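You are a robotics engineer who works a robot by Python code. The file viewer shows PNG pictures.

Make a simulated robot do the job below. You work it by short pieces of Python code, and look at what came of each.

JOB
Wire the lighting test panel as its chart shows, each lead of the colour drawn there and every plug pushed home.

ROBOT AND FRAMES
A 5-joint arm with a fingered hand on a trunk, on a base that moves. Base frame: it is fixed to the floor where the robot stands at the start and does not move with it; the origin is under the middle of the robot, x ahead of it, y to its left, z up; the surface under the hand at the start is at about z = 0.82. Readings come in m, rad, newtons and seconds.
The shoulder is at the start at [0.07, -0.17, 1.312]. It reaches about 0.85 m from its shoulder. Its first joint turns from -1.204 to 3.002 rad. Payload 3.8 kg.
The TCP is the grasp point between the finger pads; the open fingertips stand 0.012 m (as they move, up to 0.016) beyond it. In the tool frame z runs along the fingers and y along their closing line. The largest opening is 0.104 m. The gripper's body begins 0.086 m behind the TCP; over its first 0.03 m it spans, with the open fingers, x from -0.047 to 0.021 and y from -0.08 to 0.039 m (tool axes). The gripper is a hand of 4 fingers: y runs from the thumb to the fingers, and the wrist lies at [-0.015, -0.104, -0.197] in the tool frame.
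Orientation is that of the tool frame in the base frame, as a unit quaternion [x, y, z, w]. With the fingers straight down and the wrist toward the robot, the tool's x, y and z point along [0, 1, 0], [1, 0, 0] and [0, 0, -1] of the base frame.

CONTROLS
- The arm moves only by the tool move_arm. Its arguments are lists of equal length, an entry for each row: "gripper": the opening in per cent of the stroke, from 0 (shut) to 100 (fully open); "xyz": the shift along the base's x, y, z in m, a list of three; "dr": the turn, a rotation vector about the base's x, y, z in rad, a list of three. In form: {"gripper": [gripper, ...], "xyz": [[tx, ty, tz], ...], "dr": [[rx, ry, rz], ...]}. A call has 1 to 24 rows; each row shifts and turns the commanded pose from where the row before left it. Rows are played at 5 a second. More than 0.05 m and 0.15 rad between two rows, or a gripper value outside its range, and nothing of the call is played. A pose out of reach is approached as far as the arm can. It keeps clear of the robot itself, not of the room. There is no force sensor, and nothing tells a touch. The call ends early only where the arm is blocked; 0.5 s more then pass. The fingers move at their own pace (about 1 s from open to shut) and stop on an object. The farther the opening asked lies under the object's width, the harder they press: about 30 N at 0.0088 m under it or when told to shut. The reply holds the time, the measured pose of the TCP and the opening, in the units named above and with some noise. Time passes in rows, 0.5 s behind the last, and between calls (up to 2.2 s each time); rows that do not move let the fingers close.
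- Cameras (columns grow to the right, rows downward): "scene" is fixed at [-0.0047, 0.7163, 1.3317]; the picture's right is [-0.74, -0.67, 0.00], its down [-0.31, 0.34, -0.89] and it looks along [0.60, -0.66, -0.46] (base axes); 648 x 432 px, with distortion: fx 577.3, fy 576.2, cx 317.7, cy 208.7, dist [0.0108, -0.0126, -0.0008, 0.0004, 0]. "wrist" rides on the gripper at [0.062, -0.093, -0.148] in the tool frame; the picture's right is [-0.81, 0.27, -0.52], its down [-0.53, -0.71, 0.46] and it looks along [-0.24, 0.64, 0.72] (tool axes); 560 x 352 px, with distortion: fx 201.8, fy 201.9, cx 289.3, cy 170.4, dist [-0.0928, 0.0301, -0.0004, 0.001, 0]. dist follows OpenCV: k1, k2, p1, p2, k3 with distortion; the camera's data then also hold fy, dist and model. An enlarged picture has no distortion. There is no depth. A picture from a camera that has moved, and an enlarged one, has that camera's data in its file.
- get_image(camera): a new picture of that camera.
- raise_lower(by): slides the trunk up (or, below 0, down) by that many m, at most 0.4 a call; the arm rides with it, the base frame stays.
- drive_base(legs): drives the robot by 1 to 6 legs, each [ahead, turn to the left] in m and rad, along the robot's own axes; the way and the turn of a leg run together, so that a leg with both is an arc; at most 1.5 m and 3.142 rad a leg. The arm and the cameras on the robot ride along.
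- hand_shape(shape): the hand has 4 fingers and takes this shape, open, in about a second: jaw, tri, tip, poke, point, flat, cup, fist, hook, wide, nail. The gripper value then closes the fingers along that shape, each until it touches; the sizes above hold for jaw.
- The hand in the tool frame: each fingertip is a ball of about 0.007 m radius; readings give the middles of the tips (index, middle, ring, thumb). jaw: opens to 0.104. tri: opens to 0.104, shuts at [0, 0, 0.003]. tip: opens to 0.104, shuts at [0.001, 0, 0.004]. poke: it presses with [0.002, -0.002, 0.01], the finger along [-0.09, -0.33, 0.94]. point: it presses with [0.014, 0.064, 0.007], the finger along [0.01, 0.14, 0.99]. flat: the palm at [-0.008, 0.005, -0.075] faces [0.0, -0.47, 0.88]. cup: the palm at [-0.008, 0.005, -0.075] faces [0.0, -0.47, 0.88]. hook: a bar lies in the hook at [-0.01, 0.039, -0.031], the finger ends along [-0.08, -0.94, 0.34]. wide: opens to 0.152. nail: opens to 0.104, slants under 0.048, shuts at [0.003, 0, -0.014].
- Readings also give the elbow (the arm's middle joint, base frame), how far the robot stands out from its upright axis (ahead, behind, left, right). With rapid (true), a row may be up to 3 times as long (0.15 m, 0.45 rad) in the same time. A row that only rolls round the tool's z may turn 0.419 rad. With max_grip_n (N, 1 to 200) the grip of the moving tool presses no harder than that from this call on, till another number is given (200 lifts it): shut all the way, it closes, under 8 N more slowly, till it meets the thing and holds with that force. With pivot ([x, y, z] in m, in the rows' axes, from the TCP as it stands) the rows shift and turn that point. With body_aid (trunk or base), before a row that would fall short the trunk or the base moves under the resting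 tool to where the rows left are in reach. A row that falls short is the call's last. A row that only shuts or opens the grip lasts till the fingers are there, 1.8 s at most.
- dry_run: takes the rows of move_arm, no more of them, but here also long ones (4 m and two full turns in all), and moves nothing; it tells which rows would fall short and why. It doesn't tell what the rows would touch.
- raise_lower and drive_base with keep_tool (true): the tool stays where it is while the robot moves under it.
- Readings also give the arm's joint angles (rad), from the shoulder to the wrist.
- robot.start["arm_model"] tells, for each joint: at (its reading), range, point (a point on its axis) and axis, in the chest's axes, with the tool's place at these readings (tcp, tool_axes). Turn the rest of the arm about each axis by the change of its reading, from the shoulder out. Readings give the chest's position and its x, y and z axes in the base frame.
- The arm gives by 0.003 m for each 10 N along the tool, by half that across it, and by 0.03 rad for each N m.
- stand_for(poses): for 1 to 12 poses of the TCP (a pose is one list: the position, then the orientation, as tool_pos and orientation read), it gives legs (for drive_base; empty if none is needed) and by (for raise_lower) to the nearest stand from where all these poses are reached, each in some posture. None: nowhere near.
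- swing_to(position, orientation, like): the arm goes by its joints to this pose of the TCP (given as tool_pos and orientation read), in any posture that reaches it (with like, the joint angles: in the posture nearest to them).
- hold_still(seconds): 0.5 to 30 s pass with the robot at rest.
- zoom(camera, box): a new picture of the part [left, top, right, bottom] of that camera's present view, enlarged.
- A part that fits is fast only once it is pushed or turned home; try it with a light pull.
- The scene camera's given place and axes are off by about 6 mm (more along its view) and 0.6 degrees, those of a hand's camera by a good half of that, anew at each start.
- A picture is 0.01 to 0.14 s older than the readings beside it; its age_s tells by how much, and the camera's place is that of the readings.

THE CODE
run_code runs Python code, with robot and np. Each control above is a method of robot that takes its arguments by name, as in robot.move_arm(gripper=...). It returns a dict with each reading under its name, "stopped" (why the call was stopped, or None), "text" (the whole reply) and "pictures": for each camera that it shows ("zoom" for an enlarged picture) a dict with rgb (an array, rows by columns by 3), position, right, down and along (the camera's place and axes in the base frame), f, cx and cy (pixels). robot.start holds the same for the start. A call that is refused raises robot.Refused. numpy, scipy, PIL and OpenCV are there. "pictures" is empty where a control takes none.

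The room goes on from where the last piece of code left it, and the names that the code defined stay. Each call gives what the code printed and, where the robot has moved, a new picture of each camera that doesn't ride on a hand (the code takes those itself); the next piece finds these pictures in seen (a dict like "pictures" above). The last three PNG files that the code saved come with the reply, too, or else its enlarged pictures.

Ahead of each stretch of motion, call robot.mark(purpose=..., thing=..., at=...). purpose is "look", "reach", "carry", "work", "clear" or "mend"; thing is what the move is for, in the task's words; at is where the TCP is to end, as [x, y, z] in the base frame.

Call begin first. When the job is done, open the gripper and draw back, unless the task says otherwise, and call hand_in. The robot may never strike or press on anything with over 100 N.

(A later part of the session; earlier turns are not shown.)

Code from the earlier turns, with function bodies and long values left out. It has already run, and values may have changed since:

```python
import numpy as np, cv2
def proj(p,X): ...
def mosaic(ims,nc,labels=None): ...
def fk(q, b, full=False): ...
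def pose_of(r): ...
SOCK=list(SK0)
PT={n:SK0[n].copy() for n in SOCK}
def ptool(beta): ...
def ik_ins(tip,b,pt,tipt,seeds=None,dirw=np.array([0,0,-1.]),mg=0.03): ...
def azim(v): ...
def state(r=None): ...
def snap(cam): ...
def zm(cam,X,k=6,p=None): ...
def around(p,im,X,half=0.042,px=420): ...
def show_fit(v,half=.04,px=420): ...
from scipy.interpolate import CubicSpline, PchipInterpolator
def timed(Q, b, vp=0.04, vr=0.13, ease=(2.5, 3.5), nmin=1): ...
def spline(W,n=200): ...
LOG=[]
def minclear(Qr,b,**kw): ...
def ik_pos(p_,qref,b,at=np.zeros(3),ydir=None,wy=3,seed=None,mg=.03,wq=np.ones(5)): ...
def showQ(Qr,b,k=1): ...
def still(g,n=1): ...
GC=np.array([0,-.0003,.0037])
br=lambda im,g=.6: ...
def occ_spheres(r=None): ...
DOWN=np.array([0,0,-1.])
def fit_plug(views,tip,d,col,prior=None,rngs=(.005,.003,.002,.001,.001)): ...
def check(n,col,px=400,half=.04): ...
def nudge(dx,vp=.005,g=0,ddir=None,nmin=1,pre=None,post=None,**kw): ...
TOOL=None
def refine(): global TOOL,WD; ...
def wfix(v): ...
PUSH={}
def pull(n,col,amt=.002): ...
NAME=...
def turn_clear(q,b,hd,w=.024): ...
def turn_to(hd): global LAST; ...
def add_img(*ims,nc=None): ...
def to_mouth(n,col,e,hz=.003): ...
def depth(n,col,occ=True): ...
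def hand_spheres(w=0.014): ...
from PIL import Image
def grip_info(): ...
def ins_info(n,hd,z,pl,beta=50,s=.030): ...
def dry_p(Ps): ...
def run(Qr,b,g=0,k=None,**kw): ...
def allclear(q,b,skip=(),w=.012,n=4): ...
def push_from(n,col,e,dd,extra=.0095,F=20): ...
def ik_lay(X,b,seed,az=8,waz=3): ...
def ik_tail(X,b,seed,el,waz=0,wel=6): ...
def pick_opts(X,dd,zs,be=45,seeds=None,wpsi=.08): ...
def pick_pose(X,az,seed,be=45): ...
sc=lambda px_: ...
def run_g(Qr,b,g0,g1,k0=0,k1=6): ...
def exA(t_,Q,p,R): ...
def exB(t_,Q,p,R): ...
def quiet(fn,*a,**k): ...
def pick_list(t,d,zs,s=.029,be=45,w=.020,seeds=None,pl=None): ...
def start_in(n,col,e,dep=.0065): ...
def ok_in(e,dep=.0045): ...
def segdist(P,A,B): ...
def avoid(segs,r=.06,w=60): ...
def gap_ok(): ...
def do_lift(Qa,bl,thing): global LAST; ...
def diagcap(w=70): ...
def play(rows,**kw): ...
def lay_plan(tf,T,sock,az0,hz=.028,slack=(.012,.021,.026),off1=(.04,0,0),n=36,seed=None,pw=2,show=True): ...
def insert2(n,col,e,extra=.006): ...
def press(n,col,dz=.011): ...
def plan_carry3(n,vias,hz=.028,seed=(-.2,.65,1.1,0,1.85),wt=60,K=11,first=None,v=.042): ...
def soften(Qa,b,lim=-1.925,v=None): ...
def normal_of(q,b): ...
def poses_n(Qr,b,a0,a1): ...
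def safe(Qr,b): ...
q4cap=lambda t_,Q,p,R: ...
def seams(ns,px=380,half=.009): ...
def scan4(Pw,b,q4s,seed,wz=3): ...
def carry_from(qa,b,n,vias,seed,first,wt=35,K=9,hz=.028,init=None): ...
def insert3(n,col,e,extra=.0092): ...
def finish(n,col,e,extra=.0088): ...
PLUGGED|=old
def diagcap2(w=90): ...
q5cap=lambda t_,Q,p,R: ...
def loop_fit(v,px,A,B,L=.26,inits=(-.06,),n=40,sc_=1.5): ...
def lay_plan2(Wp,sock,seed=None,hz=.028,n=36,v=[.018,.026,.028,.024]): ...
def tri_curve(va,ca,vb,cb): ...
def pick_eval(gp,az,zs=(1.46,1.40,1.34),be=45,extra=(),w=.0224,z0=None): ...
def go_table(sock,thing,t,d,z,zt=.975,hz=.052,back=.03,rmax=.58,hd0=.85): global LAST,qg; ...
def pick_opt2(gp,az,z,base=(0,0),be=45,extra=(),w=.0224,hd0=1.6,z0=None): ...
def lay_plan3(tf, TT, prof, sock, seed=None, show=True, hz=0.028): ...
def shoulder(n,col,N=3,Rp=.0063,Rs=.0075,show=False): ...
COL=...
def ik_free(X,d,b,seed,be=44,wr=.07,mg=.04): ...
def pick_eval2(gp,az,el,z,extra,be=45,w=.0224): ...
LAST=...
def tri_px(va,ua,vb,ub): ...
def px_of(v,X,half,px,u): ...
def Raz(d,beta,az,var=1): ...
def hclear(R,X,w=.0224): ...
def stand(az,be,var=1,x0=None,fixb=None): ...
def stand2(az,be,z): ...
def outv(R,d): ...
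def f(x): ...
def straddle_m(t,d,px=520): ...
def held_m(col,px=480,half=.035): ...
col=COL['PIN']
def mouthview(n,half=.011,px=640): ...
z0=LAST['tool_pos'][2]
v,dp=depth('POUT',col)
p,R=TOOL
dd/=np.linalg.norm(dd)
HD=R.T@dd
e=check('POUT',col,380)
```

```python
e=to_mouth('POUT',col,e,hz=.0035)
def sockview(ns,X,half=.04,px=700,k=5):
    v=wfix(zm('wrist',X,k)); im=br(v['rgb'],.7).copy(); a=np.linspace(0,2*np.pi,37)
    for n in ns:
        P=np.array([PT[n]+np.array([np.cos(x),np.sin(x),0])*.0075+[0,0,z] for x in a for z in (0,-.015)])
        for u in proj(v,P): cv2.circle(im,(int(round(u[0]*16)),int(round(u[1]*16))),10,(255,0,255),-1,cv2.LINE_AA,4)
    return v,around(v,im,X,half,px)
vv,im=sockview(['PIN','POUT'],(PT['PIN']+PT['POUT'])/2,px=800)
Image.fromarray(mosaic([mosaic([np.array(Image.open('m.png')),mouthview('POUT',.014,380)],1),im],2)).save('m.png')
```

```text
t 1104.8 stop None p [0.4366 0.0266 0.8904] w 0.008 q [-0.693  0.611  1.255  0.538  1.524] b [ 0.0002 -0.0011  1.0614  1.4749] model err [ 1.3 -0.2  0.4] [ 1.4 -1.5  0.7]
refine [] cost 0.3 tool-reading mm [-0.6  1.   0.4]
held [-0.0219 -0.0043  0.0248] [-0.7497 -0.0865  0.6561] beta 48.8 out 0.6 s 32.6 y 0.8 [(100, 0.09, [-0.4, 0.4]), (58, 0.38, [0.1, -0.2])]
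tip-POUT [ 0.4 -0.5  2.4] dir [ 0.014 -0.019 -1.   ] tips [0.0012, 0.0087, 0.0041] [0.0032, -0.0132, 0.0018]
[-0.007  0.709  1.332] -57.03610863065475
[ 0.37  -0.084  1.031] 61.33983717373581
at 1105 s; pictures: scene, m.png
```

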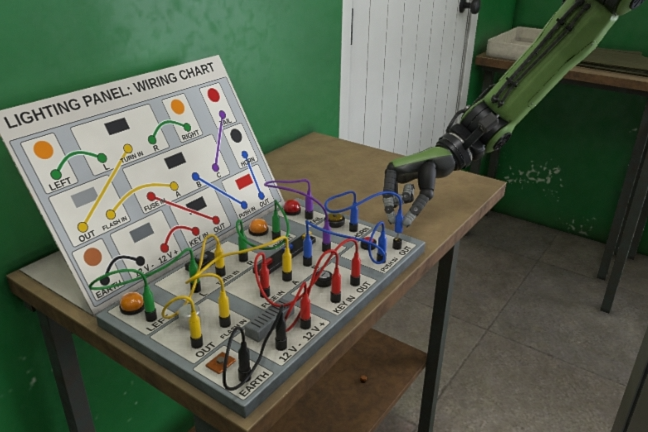

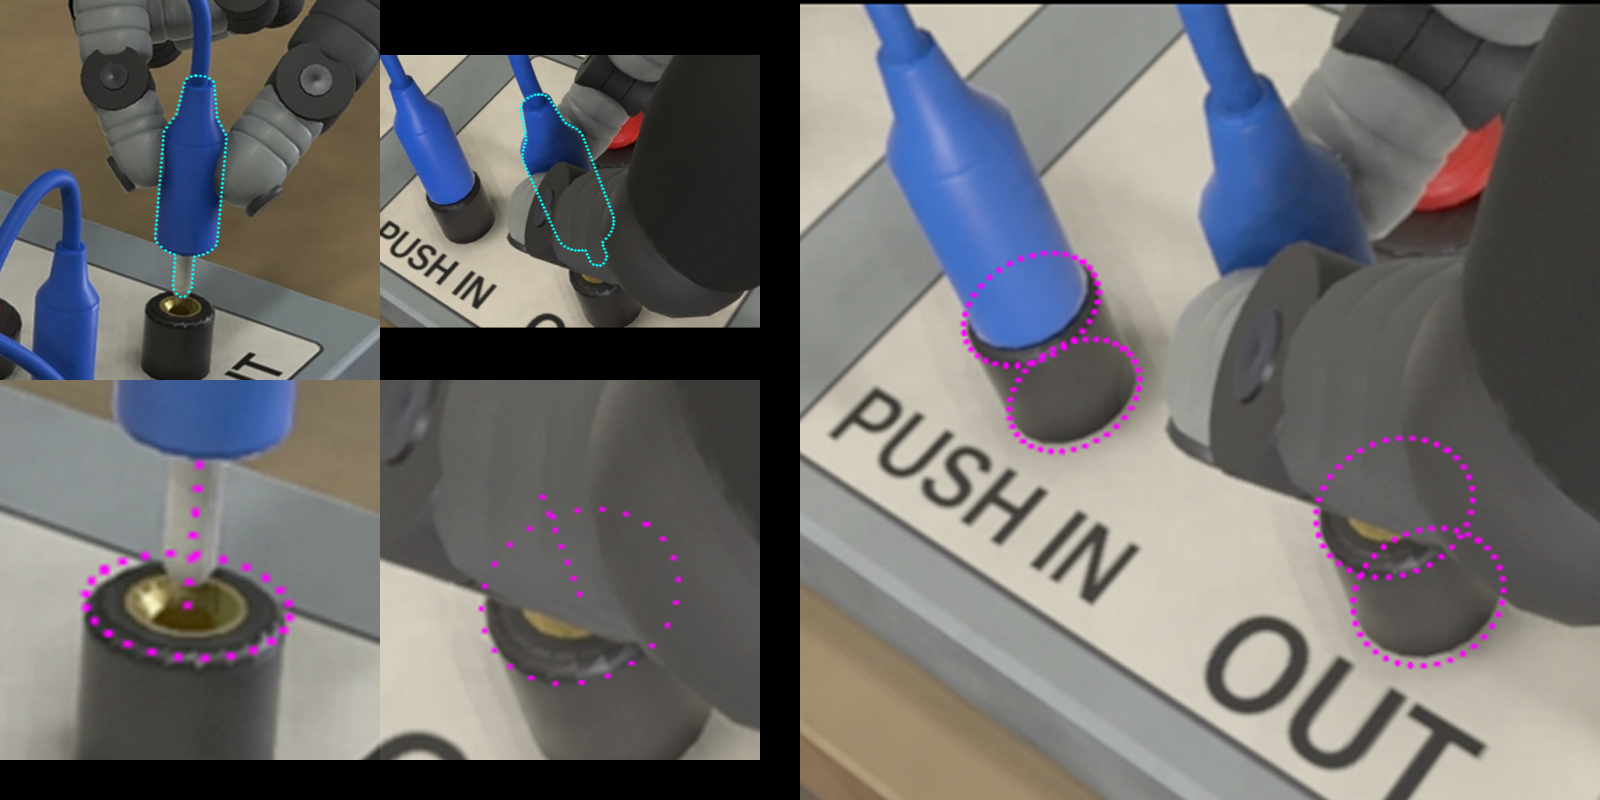

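```python
e=start_in('POUT',col,e,dep=.0055)
Image.fromarray(mosaic([np.array(Image.open('m.png')),mouthview('POUT',.012,380)[:,:380]],2)).save('m.png'); print(ok_in(e,.003),gap_ok())
```

```text
t 1106.1 stop None p [0.4359 0.0269 0.8833] w 0.0081 q [-0.667  0.585  1.21   0.562  1.524] b [-0.0001 -0.0013  1.0613  1.475 ] model err [ 0.8 -0.1  0.4] [ 0.  -0.   0.8]
t 1106.1 w 0.0081 [1.2 8.7 4.1] [  3.2 -13.2   1.8] gap 22.1 dOUT 0.4
refine [] cost 0.4 tool-reading mm [ 0.9  0.9 -0.5]
held [-0.0226 -0.0046  0.0229] [-0.7812 -0.0904  0.6176] beta 51.7 out 0.3 s 31.9 y 0.6 [(93, 0.12, [0.0, 0.3]), (59, 0.35, [0.0, -0.1])]
tip-POUT [ 1.3 -2.  -4.7] dir [ 0.024 -0.053 -0.998] tips [0.0012, 0.0087, 0.0041] [0.0032, -0.0132, 0.0018]
[-0.007  0.709  1.332] -57.03610863065475
[ 0.369 -0.084  1.022] 60.86251960317028
True True
at 1106 s; pictures: scene, m.png
```

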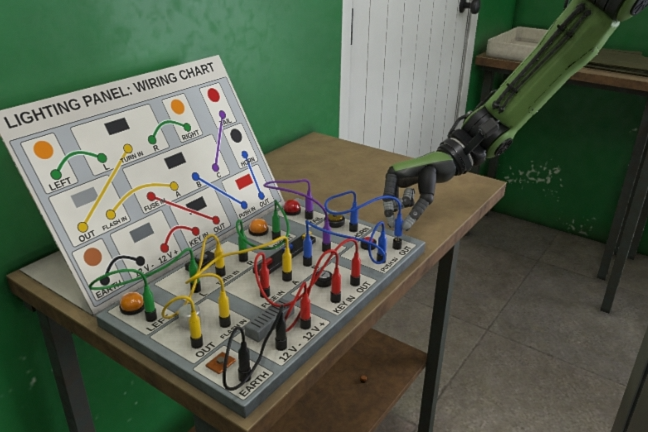

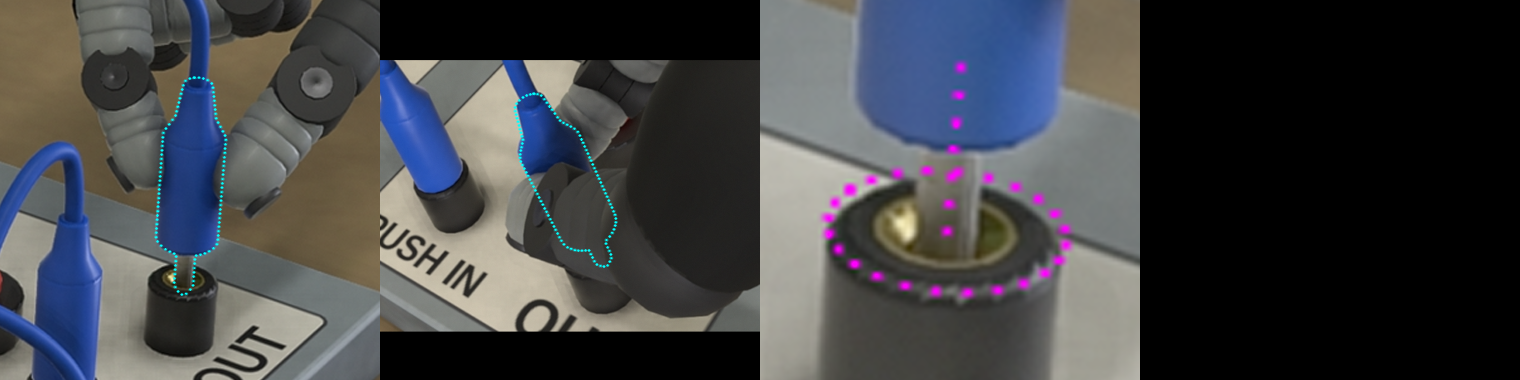

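```python
e[2]=-.004; dp=push_from('POUT',col,e,TOOL[1]@HD*np.array([.6,.6,1]),extra=.0088); print(shoulder('POUT',col),PUSH['POUT']); add_img(seams(['POUT'],380))
```

```text
t 1107.6 stop None p [0.4361 0.0273 0.8704] w 0.0091 q [-0.62   0.546  1.127  0.602  1.508] b [-0.0025 -0.0021  1.0612  1.4756] model err [1.8 1.2 0.4] [ 4.7 -0.9  0.8]
POUT depth mm 13.35 lean [ 0.001 -0.04 ] [(94, 0.12, [0.0, -0.0])]
hand moved 12.7 of 18.2
t 1107.6 w 0.0091 [1.4 9.2 4.6] [  5.1 -11.2   1.6] gap 20.9 dOUT -0.3
(np.float64(15.18), np.float64(0.2), np.float64(-14.98), 9.6) 0.005539662712115263
at 1108 s; pictures: scene, m.png
```

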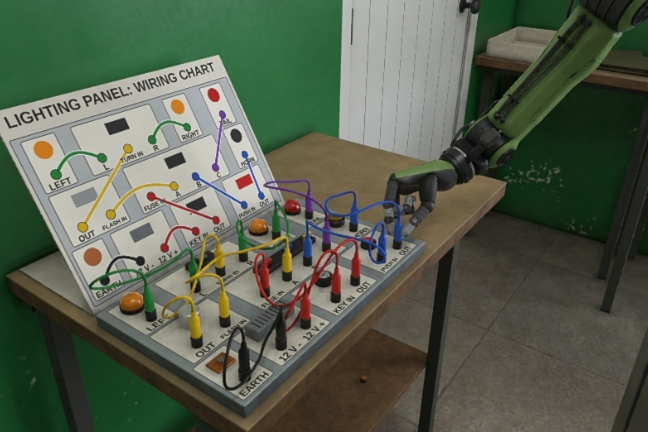

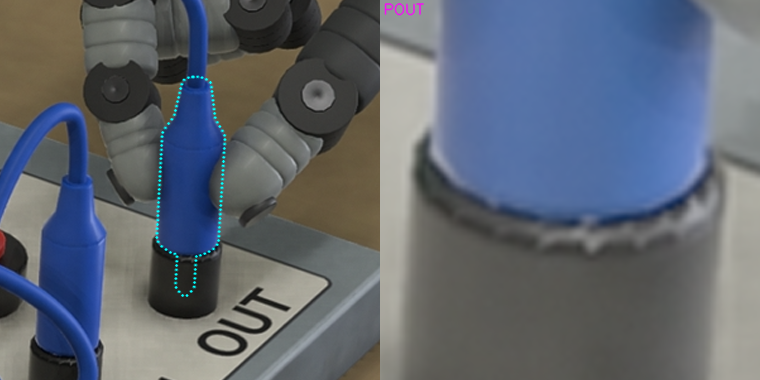

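```python
dp=pull('POUT',col); grip_info(); print(shoulder('POUT',col)); add_img(seams(['POUT'],420))
```

```text
t 1108.5 stop None p [0.4355 0.0271 0.8712] w 0.0088 q [-0.641  0.559  1.162  0.579  1.51 ] b [ 0.0001 -0.0017  1.0617  1.4743] model err [ 0.3  1.6 -1.2] [3.6 2.3 0.5]
POUT depth mm 13.32 lean [ 0.008 -0.031] [(90, 0.13, [0.0, -0.0])]
t 1108.5 w 0.0088 [1.4 9.2 4.6] [  3.8 -11.9   1.9] gap 21.4 dOUT 0.4
(np.float64(15.27), np.float64(0.29), np.float64(-14.98), 9.6)
at 1109 s; pictures: scene, m.png
```

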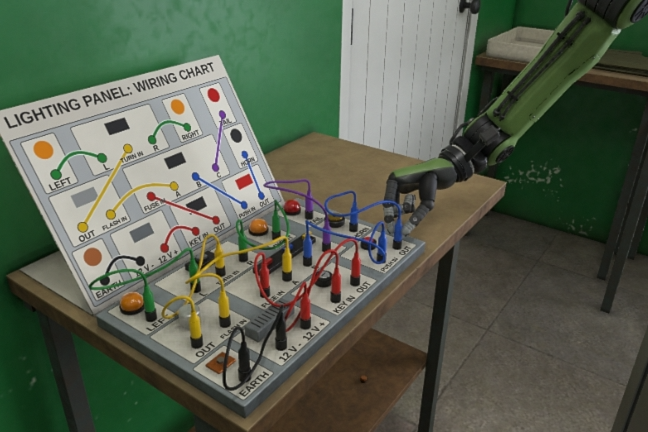

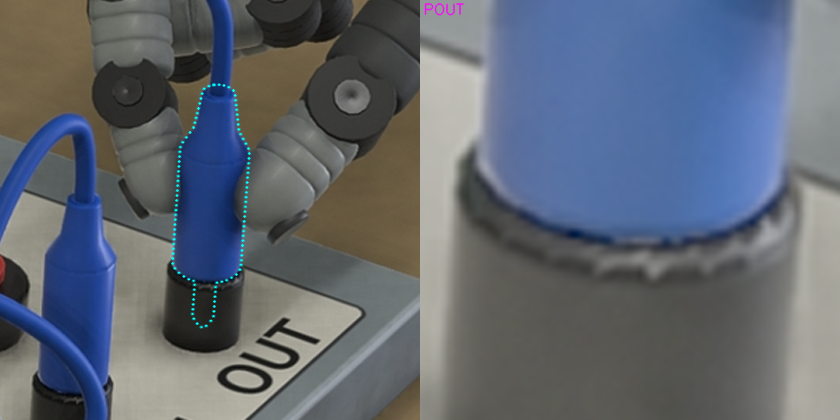

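```python
names=[n for n in SOCK]
for i in range(2,len(LOG)):
    a,b_,c_=LOG[i-2],LOG[i-1],LOG[i]
    ga=[np.linalg.norm(np.array(r['fingertips'][0])-r['fingertips'][3]) for r in (b_,c_)]
    p=np.array(b_['tool_pos']); n=min(names,key=lambda k:np.linalg.norm(PT[k][:2]-p[:2]))
    if ga[0]<.026 and ga[1]>.030 and np.linalg.norm(PT[n][:2]-p[:2])<.015 and p[2]<.89:
        print(n,c_['time_s'],'z before %.1f at pull %.1f open %.1f'%tuple(1000*r['tool_pos'][2] for r in (a,b_,c_)),'jump %.1f'%((c_['tool_pos'][2]-p[2])*1000),'xy',((np.array(c_['tool_pos'])-p)[:2]*1000).round(1))
print(LOG[-2]['text'][:300])
```

```text
L 81.5 z before 876.0 at pull 876.5 open 925.7 jump 49.2 xy [ -3.8 -29.5]
LEFT 101.3 z before 868.8 at pull 870.2 open 871.4 jump 1.2 xy [-0.5  0.4]
TURN 143.4 z before 871.1 at pull 872.6 open 874.0 jump 1.4 xy [-1.1 -1.9]
TURN 261.5 z before 869.0 at pull 871.9 open 870.7 jump -1.2 xy [-0.6  0.6]
FOUT 284.7 z before 866.1 at pull 868.5 open 868.8 jump 0.3 xy [ 0.2 -0.7]
R 325.4 z before 870.2 at pull 871.4 open 871.3 jump -0.1 xy [-1.9 -0.8]
RIGHT 356.8 z before 866.1 at pull 868.6 open 870.3 jump 1.7 xy [0.4 0.6]
VM 402.7 z before 872.8 at pull 875.5 open 876.7 jump 1.2 xy [-0.3 -0.5]
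EARTH 434.8 z before 889.7 at pull 864.6 open 871.2 jump 6.6 xy [  8.2 -59. ]
VM 573.4 z before 868.6 at pull 869.9 open 869.6 jump -0.3 xy [ 0.  -0.4]
EARTH 604.2 z before 870.4 at pull 874.1 open 874.2 jump 0.1 xy [ 0.  -0.3]
VP 658.7 z before 870.0 at pull 872.9 open 871.6 jump -1.3 xy [-0.9 -0.3]
KIN 682.3 z before 867.0 at pull 868.9 open 869.2 jump 0.3 xy [-0.3  0. ]
FUSE 733.7 z before 870.3 at pull 872.2 open 872.1 jump -0.1 xy [ 0.  -0.2]
KOUT 761.5 z before 869.7 at pull 872.4 open 872.6 jump 0.2 xy [-1.1  0.1]
A 810.7 z before 872.6 at pull 875.0 open 874.8 jump -0.2 xy [-2.  -1.8]
FLASH 835.6 z before 871.4 at pull 872.7 open 875.2 jump 2.5 xy [-1.1  1.1]
PIN 886.3 z before 868.3 at pull 870.1 open 870.2 jump 0.1 xy [-2.2 -0.9]
B 917.0 z before 870.2 at pull 874.0 open 873.1 jump -0.9 xy [-2.5 -2. ]
TAIL 963.6 z before 871.1 at pull 872.9 open 873.6 jump 0.7 xy [-3.3 -0.2]
C 989.2 z before 869.4 at pull 872.7 open 872.0 jump -0.7 xy [-1.1 -1.6]
HORN 1040.2 z before 873.5 at pull 875.8 open 876.0 jump 0.2 xy [ 0.7 -0.6]
POUT 1074.7 z before 881.0 at pull 888.1 open 774.8 jump -113.3 xy [-98.5  67.2]
POUT 1090.1 z before 883.4 at pull 866.9 open 864.3 jump -2.6 xy [ 2.8 -3.7]
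time_s: 1107.6
tool_pos: [0.4361, 0.0273, 0.8704]
orientation: [0.482, 0.77, 0.266, -0.322]
width: 0.0091
shape: tip
fingertips: [[0.0014, 0.0092, 0.0046], [-0.0081, -0.002, -0.0578], [-0.0248, -0.0043, -0.0654], [0.0051, -0.0112, 0.0016]]
joint angles: [-0.62, 0.546, 0.0, 1.127, 0.0, 0.602, 1.508]
at 1109 s; pictures: none, as the robot has not moved
```

```python
def gauge(r):
    p=np.array(r['tool_pos']); u=p[:2]/np.linalg.norm(p[:2]); q,b=state(r); return np.array(r['chest position'])[:2]@u*1000,np.array(r['chest axes'])[2][:2]@u*1000,fk(q,b)[0][2]*1000
for i in range(3,len(LOG)):
    b_,c_=LOG[i-1],LOG[i]
    ga=[np.linalg.norm(np.array(r['fingertips'][0])-r['fingertips'][3]) for r in (b_,c_)]
    p=np.array(b_['tool_pos']); n=min(names,key=lambda k:np.linalg.norm(PT[k][:2]-p[:2]))
    if ga[0]<.026 and ga[1]>.030 and np.linalg.norm(PT[n][:2]-p[:2])<.015 and p[2]<.88:
        G=np.array([gauge(r) for r in LOG[i-3:i+1]]); print('%-6s'%n,c_['time_s'],'pos',(G[:,0]-G[-1,0]).round(1),'tilt',(G[:,1]-G[-1,1]).round(1),'fk z',(G[:,2]-G[-1,2]).round(1))
for r in LOG[-11:]: print(r['time_s'],np.round(gauge(r),1))
```

```text
L      81.5 pos [-0.5 -1.6  0.3  0. ] tilt [-1.  -1.8  0.2  0. ] fk z [-51.4 -52.7 -50.3   0. ]
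LEFT   101.3 pos [-1.4 -2.5  0.5  0. ] tilt [-0.1 -2.2  0.4  0. ] fk z [14.5 -4.5 -1.6  0. ]
TURN   143.4 pos [-2.5 -1.7  0.7  0. ] tilt [-2.3 -1.7  0.4  0. ] fk z [-2.9 -1.4  1.6  0. ]
TURN   261.5 pos [-1.2 -2.  -0.   0. ] tilt [ 0.  -1.9 -0.   0. ] fk z [17.4 -0.6  0.7  0. ]
FOUT   284.7 pos [-0.3 -2.3  0.4  0. ] tilt [-0.  -2.4  0.2  0. ] fk z [17.3 -3.5  0.6  0. ]
R      325.4 pos [-3.9 -2.7 -0.5  0. ] tilt [-2.4 -1.8  0.7  0. ] fk z [-3.1 -3.2  0.9  0. ]
RIGHT  356.8 pos [-1.2 -4.1  0.2  0. ] tilt [-0.5 -2.6  0.1  0. ] fk z [ 7.1 -4.1 -0.7  0. ]
VM     402.7 pos [ 0.2 -1.8  0.1  0. ] tilt [ 0.1 -1.2  0.5  0. ] fk z [16.7 -4.   0.7  0. ]
EARTH  434.8 pos [ 0.   0.1 -1.9  0. ] tilt [-0.2 -0.1 -1.4  0. ] fk z [46.9 19.2 -4.9  0. ]
VM     573.4 pos [-0.5 -3.9  0.1  0. ] tilt [-0.2 -2.3  0.1  0. ] fk z [10.  -0.5  1.1  0. ]
EARTH  604.2 pos [ 0.2 -1.8  0.4  0. ] tilt [-0.6 -1.8  0.3  0. ] fk z [ 2.9 -5.1  0.3  0. ]
VP     658.7 pos [ 0.1 -0.9 -0.2  0. ] tilt [ 0.4 -1.8 -0.2  0. ] fk z [3.1 0.4 1.7 0. ]
KIN    682.3 pos [-0.2 -2.2  0.   0. ] tilt [-0.  -1.7  0.2  0. ] fk z [10.3 -3.1 -0.1  0. ]
FUSE   733.7 pos [-0.4 -3.1 -0.3  0. ] tilt [-0.1 -2.4 -0.3  0. ] fk z [ 1.2 -2.2  0.8  0. ]
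KOUT   761.5 pos [-0.8 -4.1 -0.3  0. ] tilt [-0.2 -2.4 -0.2  0. ] fk z [11.1 -1.7  0.2  0. ]
A      810.7 pos [-1.1 -3.3  0.5  0. ] tilt [-0.7 -2.5  0.4  0. ] fk z [ 8.6 -2.6 -0.2  0. ]
FLASH  835.6 pos [-0.  -2.6  0.4  0. ] tilt [-0.6 -2.7  0.3  0. ] fk z [ 1.1 -4.3 -1.7  0. ]
PIN    886.3 pos [-3.3 -3.6 -0.1  0. ] tilt [-2.  -2.1 -0.2  0. ] fk z [ 0.6 -1.   0.7  0. ]
B      917.0 pos [-1.2 -2.9  0.4  0. ] tilt [-0.4 -2.5  0.3  0. ] fk z [ 7.2 -5.1 -0.2  0. ]
TAIL   963.6 pos [-4.9 -5.3  0.3  0. ] tilt [-2.7 -3.   0.2  0. ] fk z [-2.9 -3.3  0.6  0. ]
C      989.2 pos [-2.6 -3.8 -0.7  0. ] tilt [-0.3 -2.5  0.3  0. ] fk z [ 6.9 -4.3  0.2  0. ]
HORN   1040.2 pos [ 0.3 -2.1  0.5  0. ] tilt [-0.1 -1.9  0.4  0. ] fk z [10.2 -3.5  0.6  0. ]
POUT   1090.1 pos [ 0.2 -0.3 -3.4  0. ] tilt [ 0.  -0.4 -1.9  0. ] fk z [26.6 19.4  2.1  0. ]
1094.8 [  0.1   0.2 901.7]
1096.1 [ -0.    0.1 876.8]
1098.5 [  0.4   0.4 876.5]
1099.6 [ -2.9  -1.6 871.7]
1101.2 [  1.3   0.9 877. ]
1102.1 [  0.3   0.4 881. ]
1103.3 [  0.    0.1 894.8]
1104.8 [  0.1   0.2 890. ]
1106.1 [ -0.2  -0.  882.9]
1107.6 [ -2.6  -1.9 870. ]
1108.5 [ -0.    0.3 872.4]
at 1109 s; pictures: none, as the robot has not moved
```

```python
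robot.mark(purpose='work',thing='light pull on the plug in '+NAME['POUT'],at=[float(x) for x in LAST['tool_pos']])
nudge(np.array([0,0,.0012]),vp=.005); v,dp=depth('POUT',col); grip_info(); print(np.round(gauge(LAST),2),shoulder('POUT',col))
Image.fromarray(mosaic([show_fit(v,.04,420),seams(['POUT'],420)],2)).save('m.png')
```

```text
t 1109.1 stop None p [0.436  0.0275 0.8727] w 0.0086 q [-0.646  0.56   1.169  0.574  1.511] b [0.0017 0.0004 1.0616 1.4747] model err [ 0.4  0.5 -0.4] [ 1.5 -2.3 -1.3]
POUT depth mm 13.15 lean [ 0.024 -0.015] [(93, 0.13, [0.0, 0.0])]
t 1109.1 w 0.0086 [1.4 9.2 4.6] [  3.3 -11.5   2. ] gap 20.9 dOUT 0.7
[  1.72   0.81 873.08] (np.float64(15.38), np.float64(0.4), np.float64(-14.98), 9.6)
at 1109 s; pictures: scene, m.png
```

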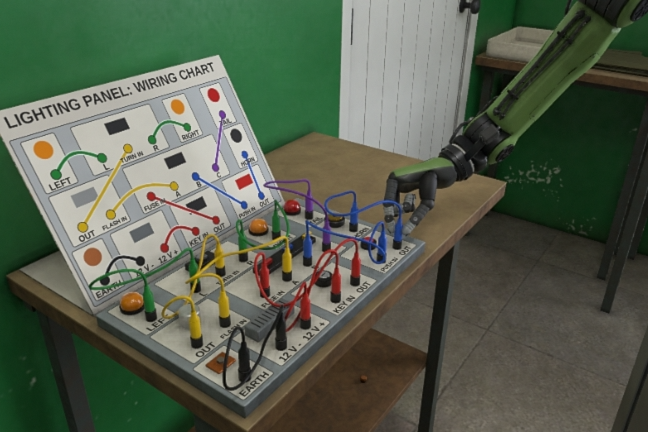

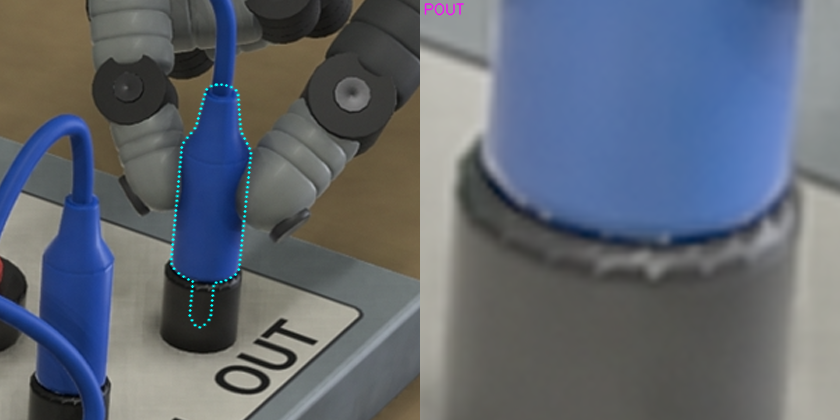

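```python
COL['POUT']=col; RES={}
for n in SOCK:
    try:
        ds=[]
        for k in range(2):
            v=zm('scene',PT[n]+[0,0,.012],6); v['occ']=occ_spheres() if n=='POUT' else None
            tt,dd,info=fit_plug([v],PT[n]-[0,0,.0128],DOWN,COL[n],lambda t,dd:np.r_[(dd-DOWN)/.03,(t-dd*.008-PT[n])[:2]/.0002],rngs=(.002,.001,.001)); ds.append((PT[n][2]-tt[2])*1000)
        u=v['position']-PT[n]; u[2]=0; u/=np.linalg.norm(u); sh=shoulder(n,COL[n]); RES[n]=(np.mean(ds),sh[0])
        print('%-6s %-7s depth'%(n,COL[n]),np.round(ds,2),'lean to cam %.3f side %.3f'%(-dd@u,dd@np.cross([0,0,1],u)),'shoulder',[float(x) for x in sh],info[0][:2])
    except Exception as ex: print(n,ex)
Image.fromarray(seams(['FLASH','FOUT','A','FUSE','PIN','R','KIN','LEFT'],380)).save('m.png')
```

```text
LEFT   g       depth [13.27 13.25] lean to cam 0.037 side -0.000 shoulder [15.26, 0.33, -14.93, 9.6] (125, 0.11)
L      g       depth [13.28 13.27] lean to cam 0.030 side -0.001 shoulder [13.78, -1.06, -14.84, 8.5] (89, 0.11)
TURN   y       depth [13.23 13.27] lean to cam 0.030 side -0.003 shoulder [15.26, 0.38, -14.88, 6.4] (112, 0.12)
R      g       depth [13.44 13.58] lean to cam 0.013 side -0.003 shoulder [15.38, 0.41, -14.97, 7.6] (92, 0.15)
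RIGHT  g       depth [13.2  13.19] lean to cam 0.034 side -0.003 shoulder [17.43, 0.43, -17.0, 1.0] (124, 0.1)
TAIL   p       depth [13.25 13.22] lean to cam 0.030 side -0.001 shoulder [15.42, 0.4, -15.02, 7.3] (115, 0.14)
HORN   b       depth [13.17 13.17] lean to cam 0.026 side -0.003 shoulder [15.42, 0.48, -14.94, 9.4] (112, 0.13)
C      p       depth [13.25 13.24] lean to cam 0.031 side -0.003 shoulder [17.43, 0.4, -17.03, 1.4] (110, 0.14)
B      b       depth [13.24 13.23] lean to cam 0.024 side -0.009 shoulder [15.38, 0.39, -14.99, 7.4] (125, 0.1)
A      y       depth [13.13 13.11] lean to cam 0.015 side -0.017 shoulder [15.49, 0.58, -14.91, 8.4] (123, 0.05)
FUSE   r       depth [13.18 13.15] lean to cam 0.000 side -0.011 shoulder [15.61, 0.63, -14.98, 3.8] (101, 0.11)
FLASH  y       depth [12.93 12.93] lean to cam 0.019 side -0.006 shoulder [15.73, 0.83, -14.9, 10.0] (125, 0.07)
FOUT   y       depth [13.29 13.3 ] lean to cam 0.029 side -0.001 shoulder [15.16, 0.24, -14.92, 10.4] (124, 0.06)
EARTH  k       depth [14.34 14.32] lean to cam -0.004 side -0.027 shoulder [13.83, -1.07, -14.9, 3.5] (102, 0.16)
VM     k       depth [14.   13.99] lean to cam -0.008 side 0.004 shoulder [13.81, -1.05, -14.86, 10.7] (88, 0.16)
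VP     r       depth [13.42 13.41] lean to cam 0.008 side -0.001 shoulder [15.2, 0.29, -14.91, 10.0] (108, 0.12)
KIN    r       depth [13.14 13.18] lean to cam 0.029 side -0.006 shoulder [15.34, 0.43, -14.91, 10.7] (124, 0.09)
KOUT   r       depth [13.19 13.18] lean to cam 0.037 side -0.007 shoulder [15.29, 0.45, -14.84, 9.5] (124, 0.14)
PIN    b       depth [13.13 13.15] lean to cam 0.028 side 0.004 shoulder [15.54, 0.41, -15.13, 4.1] (114, 0.1)
POUT   b       depth [13.13 13.11] lean to cam 0.030 side -0.012 shoulder [15.38, 0.41, -14.98, 9.6] (94, 0.13)
at 1109 s; pictures: m.png
```

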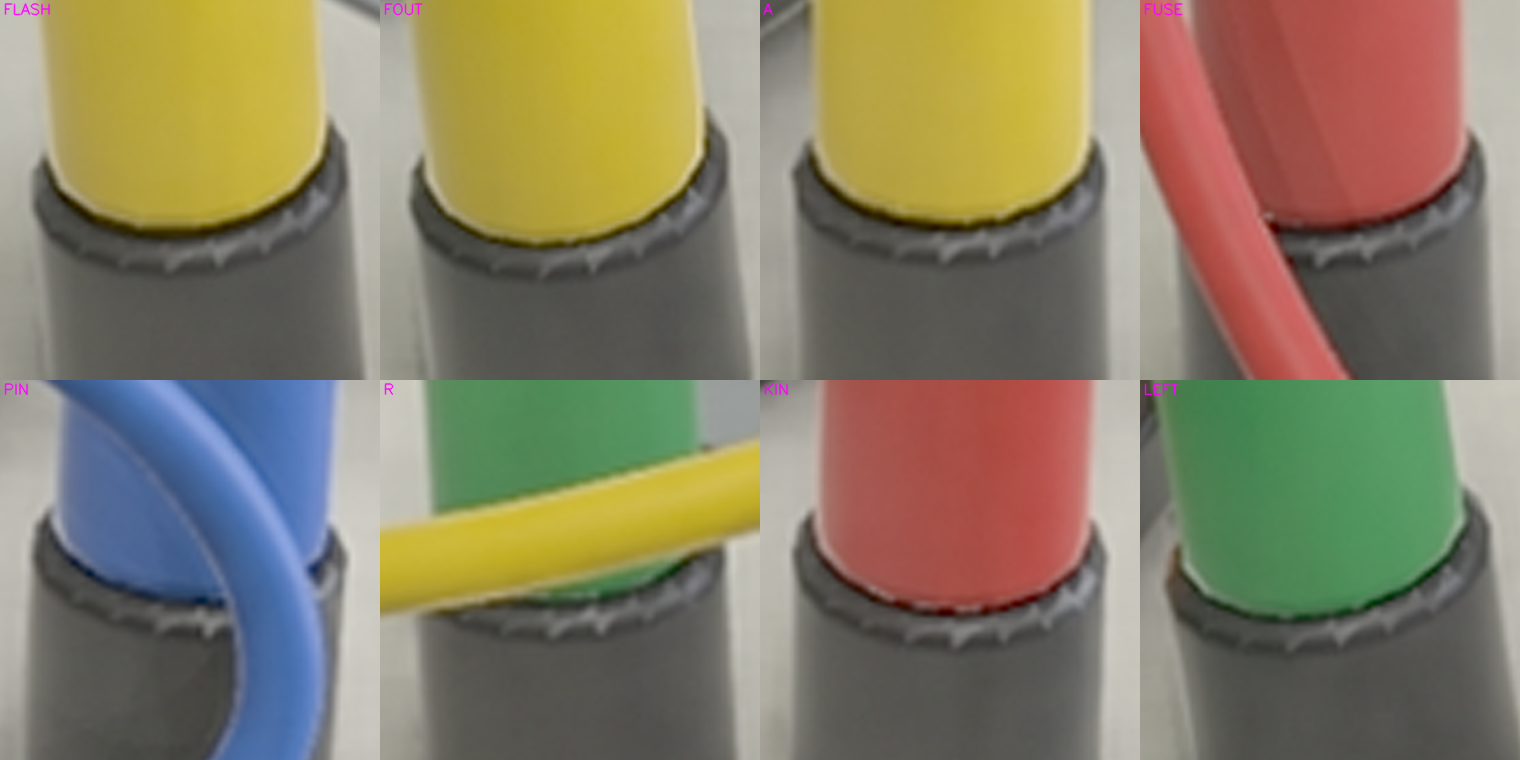

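```python
def seat(n,occ=False,N=3):
    o=[]
    for k in range(N):
        v=zm('scene',PT[n]+[0,0,.012],6); v['occ']=occ_spheres() if occ else None
        tt,dd,info=fit_plug([v],PT[n]-[0,0,.0128],DOWN,COL[n],lambda t,dd:np.r_[(dd-DOWN)/.03,(t-dd*.008-PT[n])[:2]/.0002],rngs=(.002,.001,.001))
        u=v['position']-PT[n]; u[2]=0; u/=np.linalg.norm(u); o.append([(PT[n][2]-tt[2])*1000,-dd@u,dd@np.cross([0,0,1],u)])
    print(n,'depth, lean to cam, side',np.mean(o,0).round(3),'shoulder',[float(x) for x in shoulder(n,COL[n])]); return v
robot.mark(purpose='clear',thing='plug in socket '+NAME['POUT'],at=[float(x) for x in LAST['tool_pos']])
play(still(21)); print(np.round(gauge(LAST),2)); v=seat('POUT',True)
Image.fromarray(mosaic([show_fit(v,.04,420),seams(['POUT'],420)],2)).save('m.png')
```

```text
t 1110.4 stop None p [0.4348 0.0257 0.8735] w 0.0235 q [-0.646  0.562  1.169  0.578  1.513] b [ 0.0001 -0.0014  1.0613  1.4752] model err [ 0.3  0.3 -1.2] [0.  3.1 0.7]
[  0.02   0.19 874.67]
POUT depth, lean to cam, side [13.165  0.022 -0.018] shoulder [15.43, 0.45, -14.98, 9.7]
at 1110 s; pictures: scene, m.png
```

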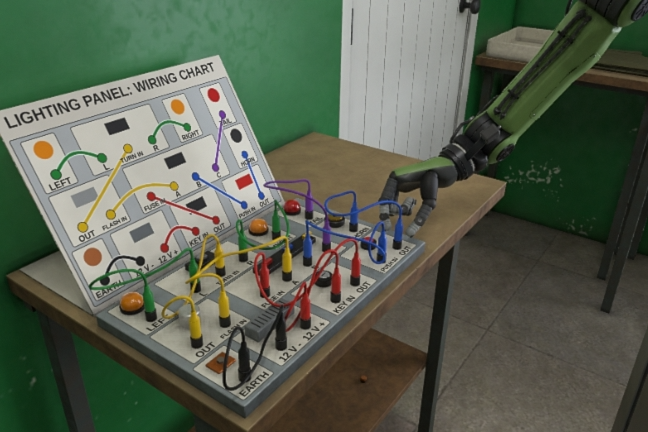

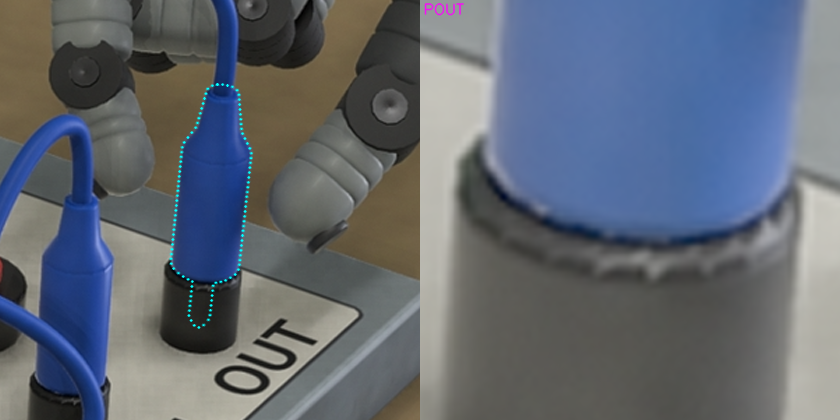

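```python
for r in LOG:
    if 826<r['time_s']<842: q,b_=state(r); print(r['time_s'],q.round(2),b_.round(3),r['tool_pos'],round(azim(pose_of(r)[1][:,2])),np.round(gauge(r),1))
for hd in (1.06,1.2,1.35,1.5,1.65,1.8):
    print(hd,[ins_info('FLASH',hd,z,PLUGGED,46) for z in (1.40,1.44,1.475)])
v=zm('scene',PT['FLASH']+[-.01,-.04,.03],3); Image.fromarray(cv2.resize(br(v['rgb'],.7),None,fx=2,fy=2,interpolation=cv2.INTER_CUBIC)).save('m.png')
```

```text
828.1 [-0.48  0.77  0.77  0.7   1.96] [ 0.001 -0.     1.739  1.48 ] [0.4887, 0.3424, 0.9129] 140 [  0.2   0.3 912.5]
829.5 [-0.37  0.7   0.6   0.76  1.88] [ 0.001 -0.     1.739  1.481] [0.491, 0.3399, 0.8856] 135 [  0.4   0.4 885.8]
830.8 [-0.33  0.67  0.54  0.77  1.88] [ 0.    -0.001  1.739  1.481] [0.4894, 0.339, 0.8772] 133 [ -0.7  -0.3 876.6]
832.8 [-0.27  0.65  0.45  0.8   1.87] [-0.002 -0.003  1.738  1.482] [0.4913, 0.3412, 0.8714] 131 [ -3.3  -2.4 871.2]
834.1 [-0.32  0.66  0.52  0.77  1.88] [ 0.    -0.001  1.739  1.482] [0.4895, 0.3392, 0.8727] 133 [ -0.3   0.6 873.8]
835.6 [-0.32  0.66  0.52  0.78  1.88] [-0.    -0.001  1.739  1.482] [0.4884, 0.3403, 0.8752] 133 [ -0.7   0.3 875.5]
837.9 [-0.68  1.01  0.8   1.03  1.82] [-0.    -0.001  1.739  1.482] [0.5163, 0.3087, 0.9982] 158 [ -0.7   0.3 999.3]
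1.06 ['98:7FUSE', '98:7FUSE', '98:7FUSE']
1.2 ['102:6FUSE', '102:7FUSE', '103:7FUSE']
1.35 ['111:10FUSE', '110:10FUSE', '109:9FUSE']
1.5 ['126:15TURN', '121:17TURN', '118:17can']
1.65 ['142:3L', '134:11L', '129:16TURN']
1.8 ['154:1L', '145:1L', '138:7L']
at 1110 s; pictures: m.png
```

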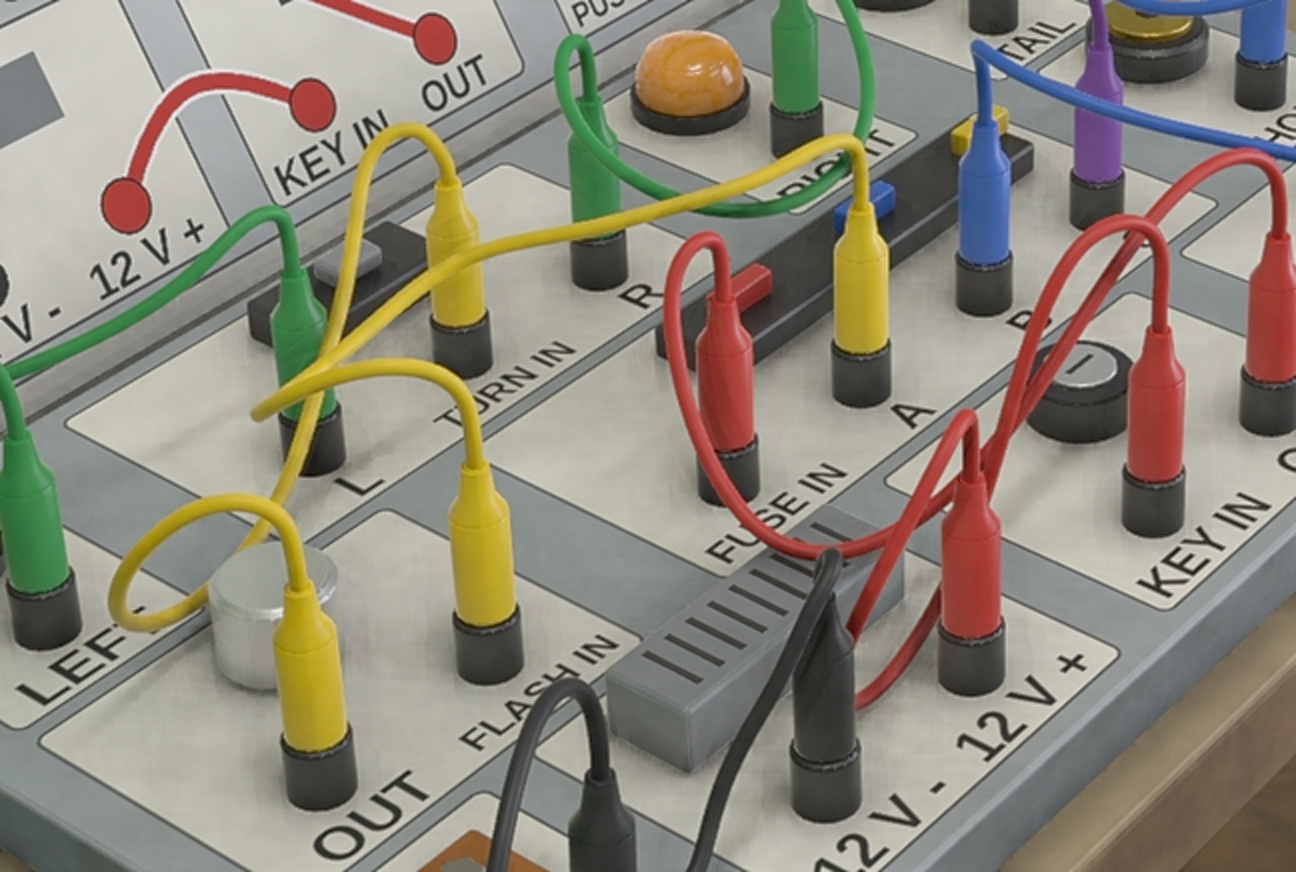

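```python
q0,b=state(); bb=np.array([0,0,1.6,b[3]]); hdp=ptool(np.radians(44)); htp=GC+hdp*.0315+np.cross([0,1.,0],hdp)*.001
qn=ik_ins(PT['FLASH']-[0,0,.013],bb,hdp,htp,[np.array([-.32,.66,.52,.78,1.88])],mg=.05).x; pn,Rn=fk(qn,bb); print(qn.round(2),azim(Rn[:,2]),allclear(qn,bb,['FLASH'],.0224,4))
p0,R0_=fk(q0,b); qr=ik_pos(p0-R0_[:,2]*.035+[0,0,.010],q0,b)
qh=ik_pos(pn-Rn[:,2]*.03+[0,0,.10],qn,bb,mg=.08); ph=fk(qh,bb)[0]; print('hover',ph.round(3),qh.round(2),'before the turn',fk(qh,b)[0].round(3))
qm=ik_pos(fk(qr,b)[0]+[.01,-.015,.05],qr*.7+qh*.3,b)
Qr=timed(spline([q0,qr,qm,qh]),b,[.018,.035,.04],.14,(2,2.5)); mc=minclear(Qr[3:],b,w=.024); tc=turn_clear(qh,b,bb[2]); showQ(Qr,b,2); print(len(Qr),mc,tc)
if mc[2][0]>.008 and tc[0]>.05 and safe(Qr,b) is not None:
    robot.mark(purpose='clear',thing='plug in socket '+NAME['POUT'],at=[float(x) for x in fk(qh,b)[0]])
    if run(Qr,b,21):
        robot.mark(purpose='reach',thing='yellow plug in '+NAME['FLASH']+', which stands a little proud',at=[float(x) for x in pn]); turn_to(bb[2])
        w=refine(); s=snap('scene'); v=wfix(zm('wrist',np.array([.51,.29,.89]),2,w)); Image.fromarray(cv2.resize(br(v['rgb'],.8),None,fx=2.4,fy=2.4,interpolation=cv2.INTER_CUBIC)).save('m.png')
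```

```text
[-0.4   0.68  1.    0.29  1.81] 126.37893340151237 [(0.0139, 'can', [0.001, 0.018, 0.004]), (0.0185, 'TURN', [-0.03, 0.025, -0.085]), (0.02, 'FUSE', [0.0, -0.031, -0.057]), (0.02, 'batt', [0.0, -0.018, 0.003])]
hover [0.501 0.325 0.998] [-0.64  1.03  1.1   0.71  1.87] before the turn [0.597 0.02  0.998]
[[ 0.436  0.023  0.878 -0.654  0.573  1.173  0.587  1.513]
 [ 0.443  0.003  0.904 -0.724  0.67   1.205  0.664  1.527]
 [ 0.45  -0.014  0.951 -0.813  0.823  1.238  0.803  1.633]
 [ 0.502 -0.004  0.982 -0.785  0.96   1.202  0.832  1.778]
 [ 0.569  0.014  0.992 -0.683  1.011  1.133  0.749  1.849]
 [ 0.597  0.02   0.998 -0.639  1.026  1.104  0.71   1.873]]
12 (0, 9, (0.0196, 'POUT', [0.001, 0.018, 0.004])) (0.0918, 'FUSE', [0.0, -0.019, 0.003])
in reach 12
in reach 12
t 1113.1 stop None p [0.5984 0.019  0.9987] w 0.0235 q [-0.637  1.028  1.1    0.714  1.871] b [ 0.0002 -0.0015  1.0613  1.4755] model err [ 0.2 -0.5  0.2] [-0.9  1.2  1.2]
t 1115.2 stop None p [0.501  0.3265 0.9983] w 0.0235 q [-0.637  1.026  1.098  0.716  1.869] b [ 0.0006 -0.0018  1.6062  1.4754] model err [-0.2  1.2  0.5] [0.3 0.5 1.3]
refine [] cost 0.1 tool-reading mm [-0.3 -0.3  0.3]
at 1115 s; pictures: scene, m.png
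```

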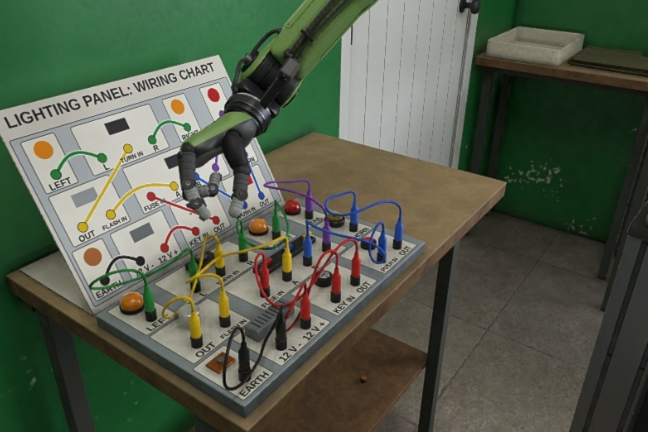

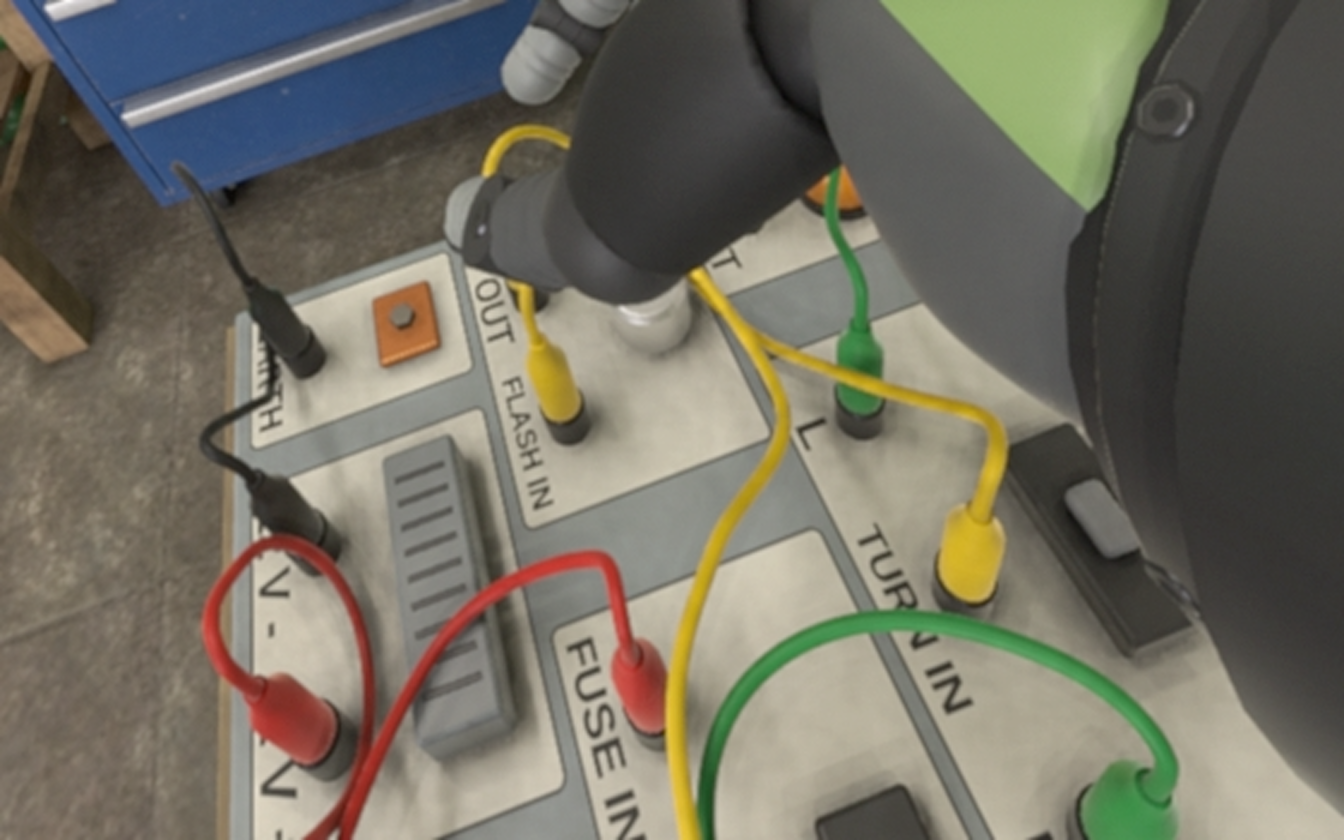

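```python
vw=v; vs=zm('scene',PT['FLASH']+[-.01,-.04,.03],3)
def dens(P,n=400):
    P=np.array(P,float); s_=np.r_[0,np.cumsum(np.linalg.norm(np.diff(P,axis=0),axis=1))]; return CubicSpline(s_,P)(np.linspace(0,s_[-1],n))
def cord3(pw,ps):
    S_=dens(ps)/2; out=[]
    for u in dens(pw,14)/2.4:
        c=[tri_px(vw,u,vs,x) for x in S_]; k=int(np.argmin([x[1] for x in c])); out.append(c[k][0]); print(c[k][0].round(3),round(c[k][1]*1000,1))
    return np.array(out)
CY=cord3([(688,835),(676,700),(690,610),(725,525),(775,455),(782,410),(755,345),(700,280)],[(860,150),(820,155),(750,183),(650,210),(550,230),(470,255),(400,300),(330,360),(257,413)])
print(); CR=cord3([(628,640),(612,575),(570,562),(500,590),(440,650)],[(722,295),(720,250),(700,238),(675,275),(676,350),(700,440)])
CY=np.r_[CY,[PT['FLASH']+[0,0,.05],PT['FLASH']+[.012,.008,.062],PT['FLASH']+[.03,.02,.058]]]
def cordclear(q,b,C,w=.0224):
    p,R=fk(q,b); S,_=hand_spheres(w); X=S[:,:3]@R.T+p; D=np.linalg.norm(X[:,None]-C[None],axis=2)-S[:,3:4]-.002; i,j=np.unravel_index(D.argmin(),D.shape); return round(float(D.min()),4),S[i,:3].round(3).tolist(),C[j].round(3).tolist()
q0,b=state()
for be in (40,44,48):
    hdp=ptool(np.radians(be)); htp=GC+hdp*.0315+np.cross([0,1.,0],hdp)*.001; qn=ik_ins(PT['FLASH']-[0,0,.013],b,hdp,htp,[qn],mg=.05).x; print(be,qn.round(2),round(azim(fk(qn,b)[1][:,2])),cordclear(qn,b,CY),cordclear(qn,b,CR),allclear(qn,b,['FLASH'],.0224,2))
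```

```text
[0.5   0.23  0.914] 0.0
[0.5   0.236 0.915] 0.1
[0.501 0.243 0.914] 0.1
[0.503 0.25  0.913] 0.2
[0.507 0.257 0.913] 0.1
[0.511 0.265 0.912] 0.1
[0.517 0.272 0.911] 0.2
[0.524 0.28  0.908] 0.2
[0.533 0.287 0.905] 0.1
[0.542 0.297 0.901] 0.1
[0.547 0.31  0.896] 0.1
[0.547 0.324 0.892] 0.0
[0.542 0.338 0.892] 0.0
[0.537 0.349 0.894] 0.0

[0.492 0.275 0.863] 0.0
[0.496 0.276 0.878] 0.0
[0.496 0.278 0.886] 0.0
[0.494 0.28  0.891] 0.0
[0.493 0.275 0.914] 0.0
[0.489 0.276 0.918] 0.0
[0.48  0.288 0.886] 0.0
[0.479 0.276 0.917] 0.0
[0.475 0.278 0.913] 1.8
[0.472 0.277 0.914] 6.0
[0.47  0.277 0.915] 10.2
[0.468 0.276 0.916] 14.3
[0.466 0.275 0.916] 18.2
[0.464 0.274 0.917] 21.6
40 [-0.43  0.7   1.07  0.18  1.79] 127 (-0.0055, [-0.028, 0.025, -0.051], [0.547, 0.31, 0.896]) (0.0007, [0.0, -0.03, -0.065], [0.489, 0.276, 0.918]) [(0.0138, 'can', [0.001, 0.018, 0.004]), (0.02, 'batt', [0.0, -0.018, 0.003])]
44 [-0.4   0.69  0.99  0.29  1.81] 127 (-0.0083, [-0.028, 0.026, -0.058], [0.547, 0.31, 0.896]) (-0.003, [0.0, -0.03, -0.065], [0.489, 0.276, 0.918]) [(0.0139, 'can', [0.001, 0.018, 0.004]), (0.0185, 'TURN', [-0.03, 0.025, -0.085])]
48 [-0.36  0.67  0.9   0.41  1.83] 126 (-0.0079, [-0.028, 0.026, -0.058], [0.547, 0.31, 0.896]) (-0.0057, [0.0, -0.03, -0.065], [0.489, 0.276, 0.918]) [(0.0129, 'TURN', [-0.03, 0.025, -0.085]), (0.0139, 'can', [0.001, 0.018, 0.004])]
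at 1115 s; pictures: 4187_zoom.png
```

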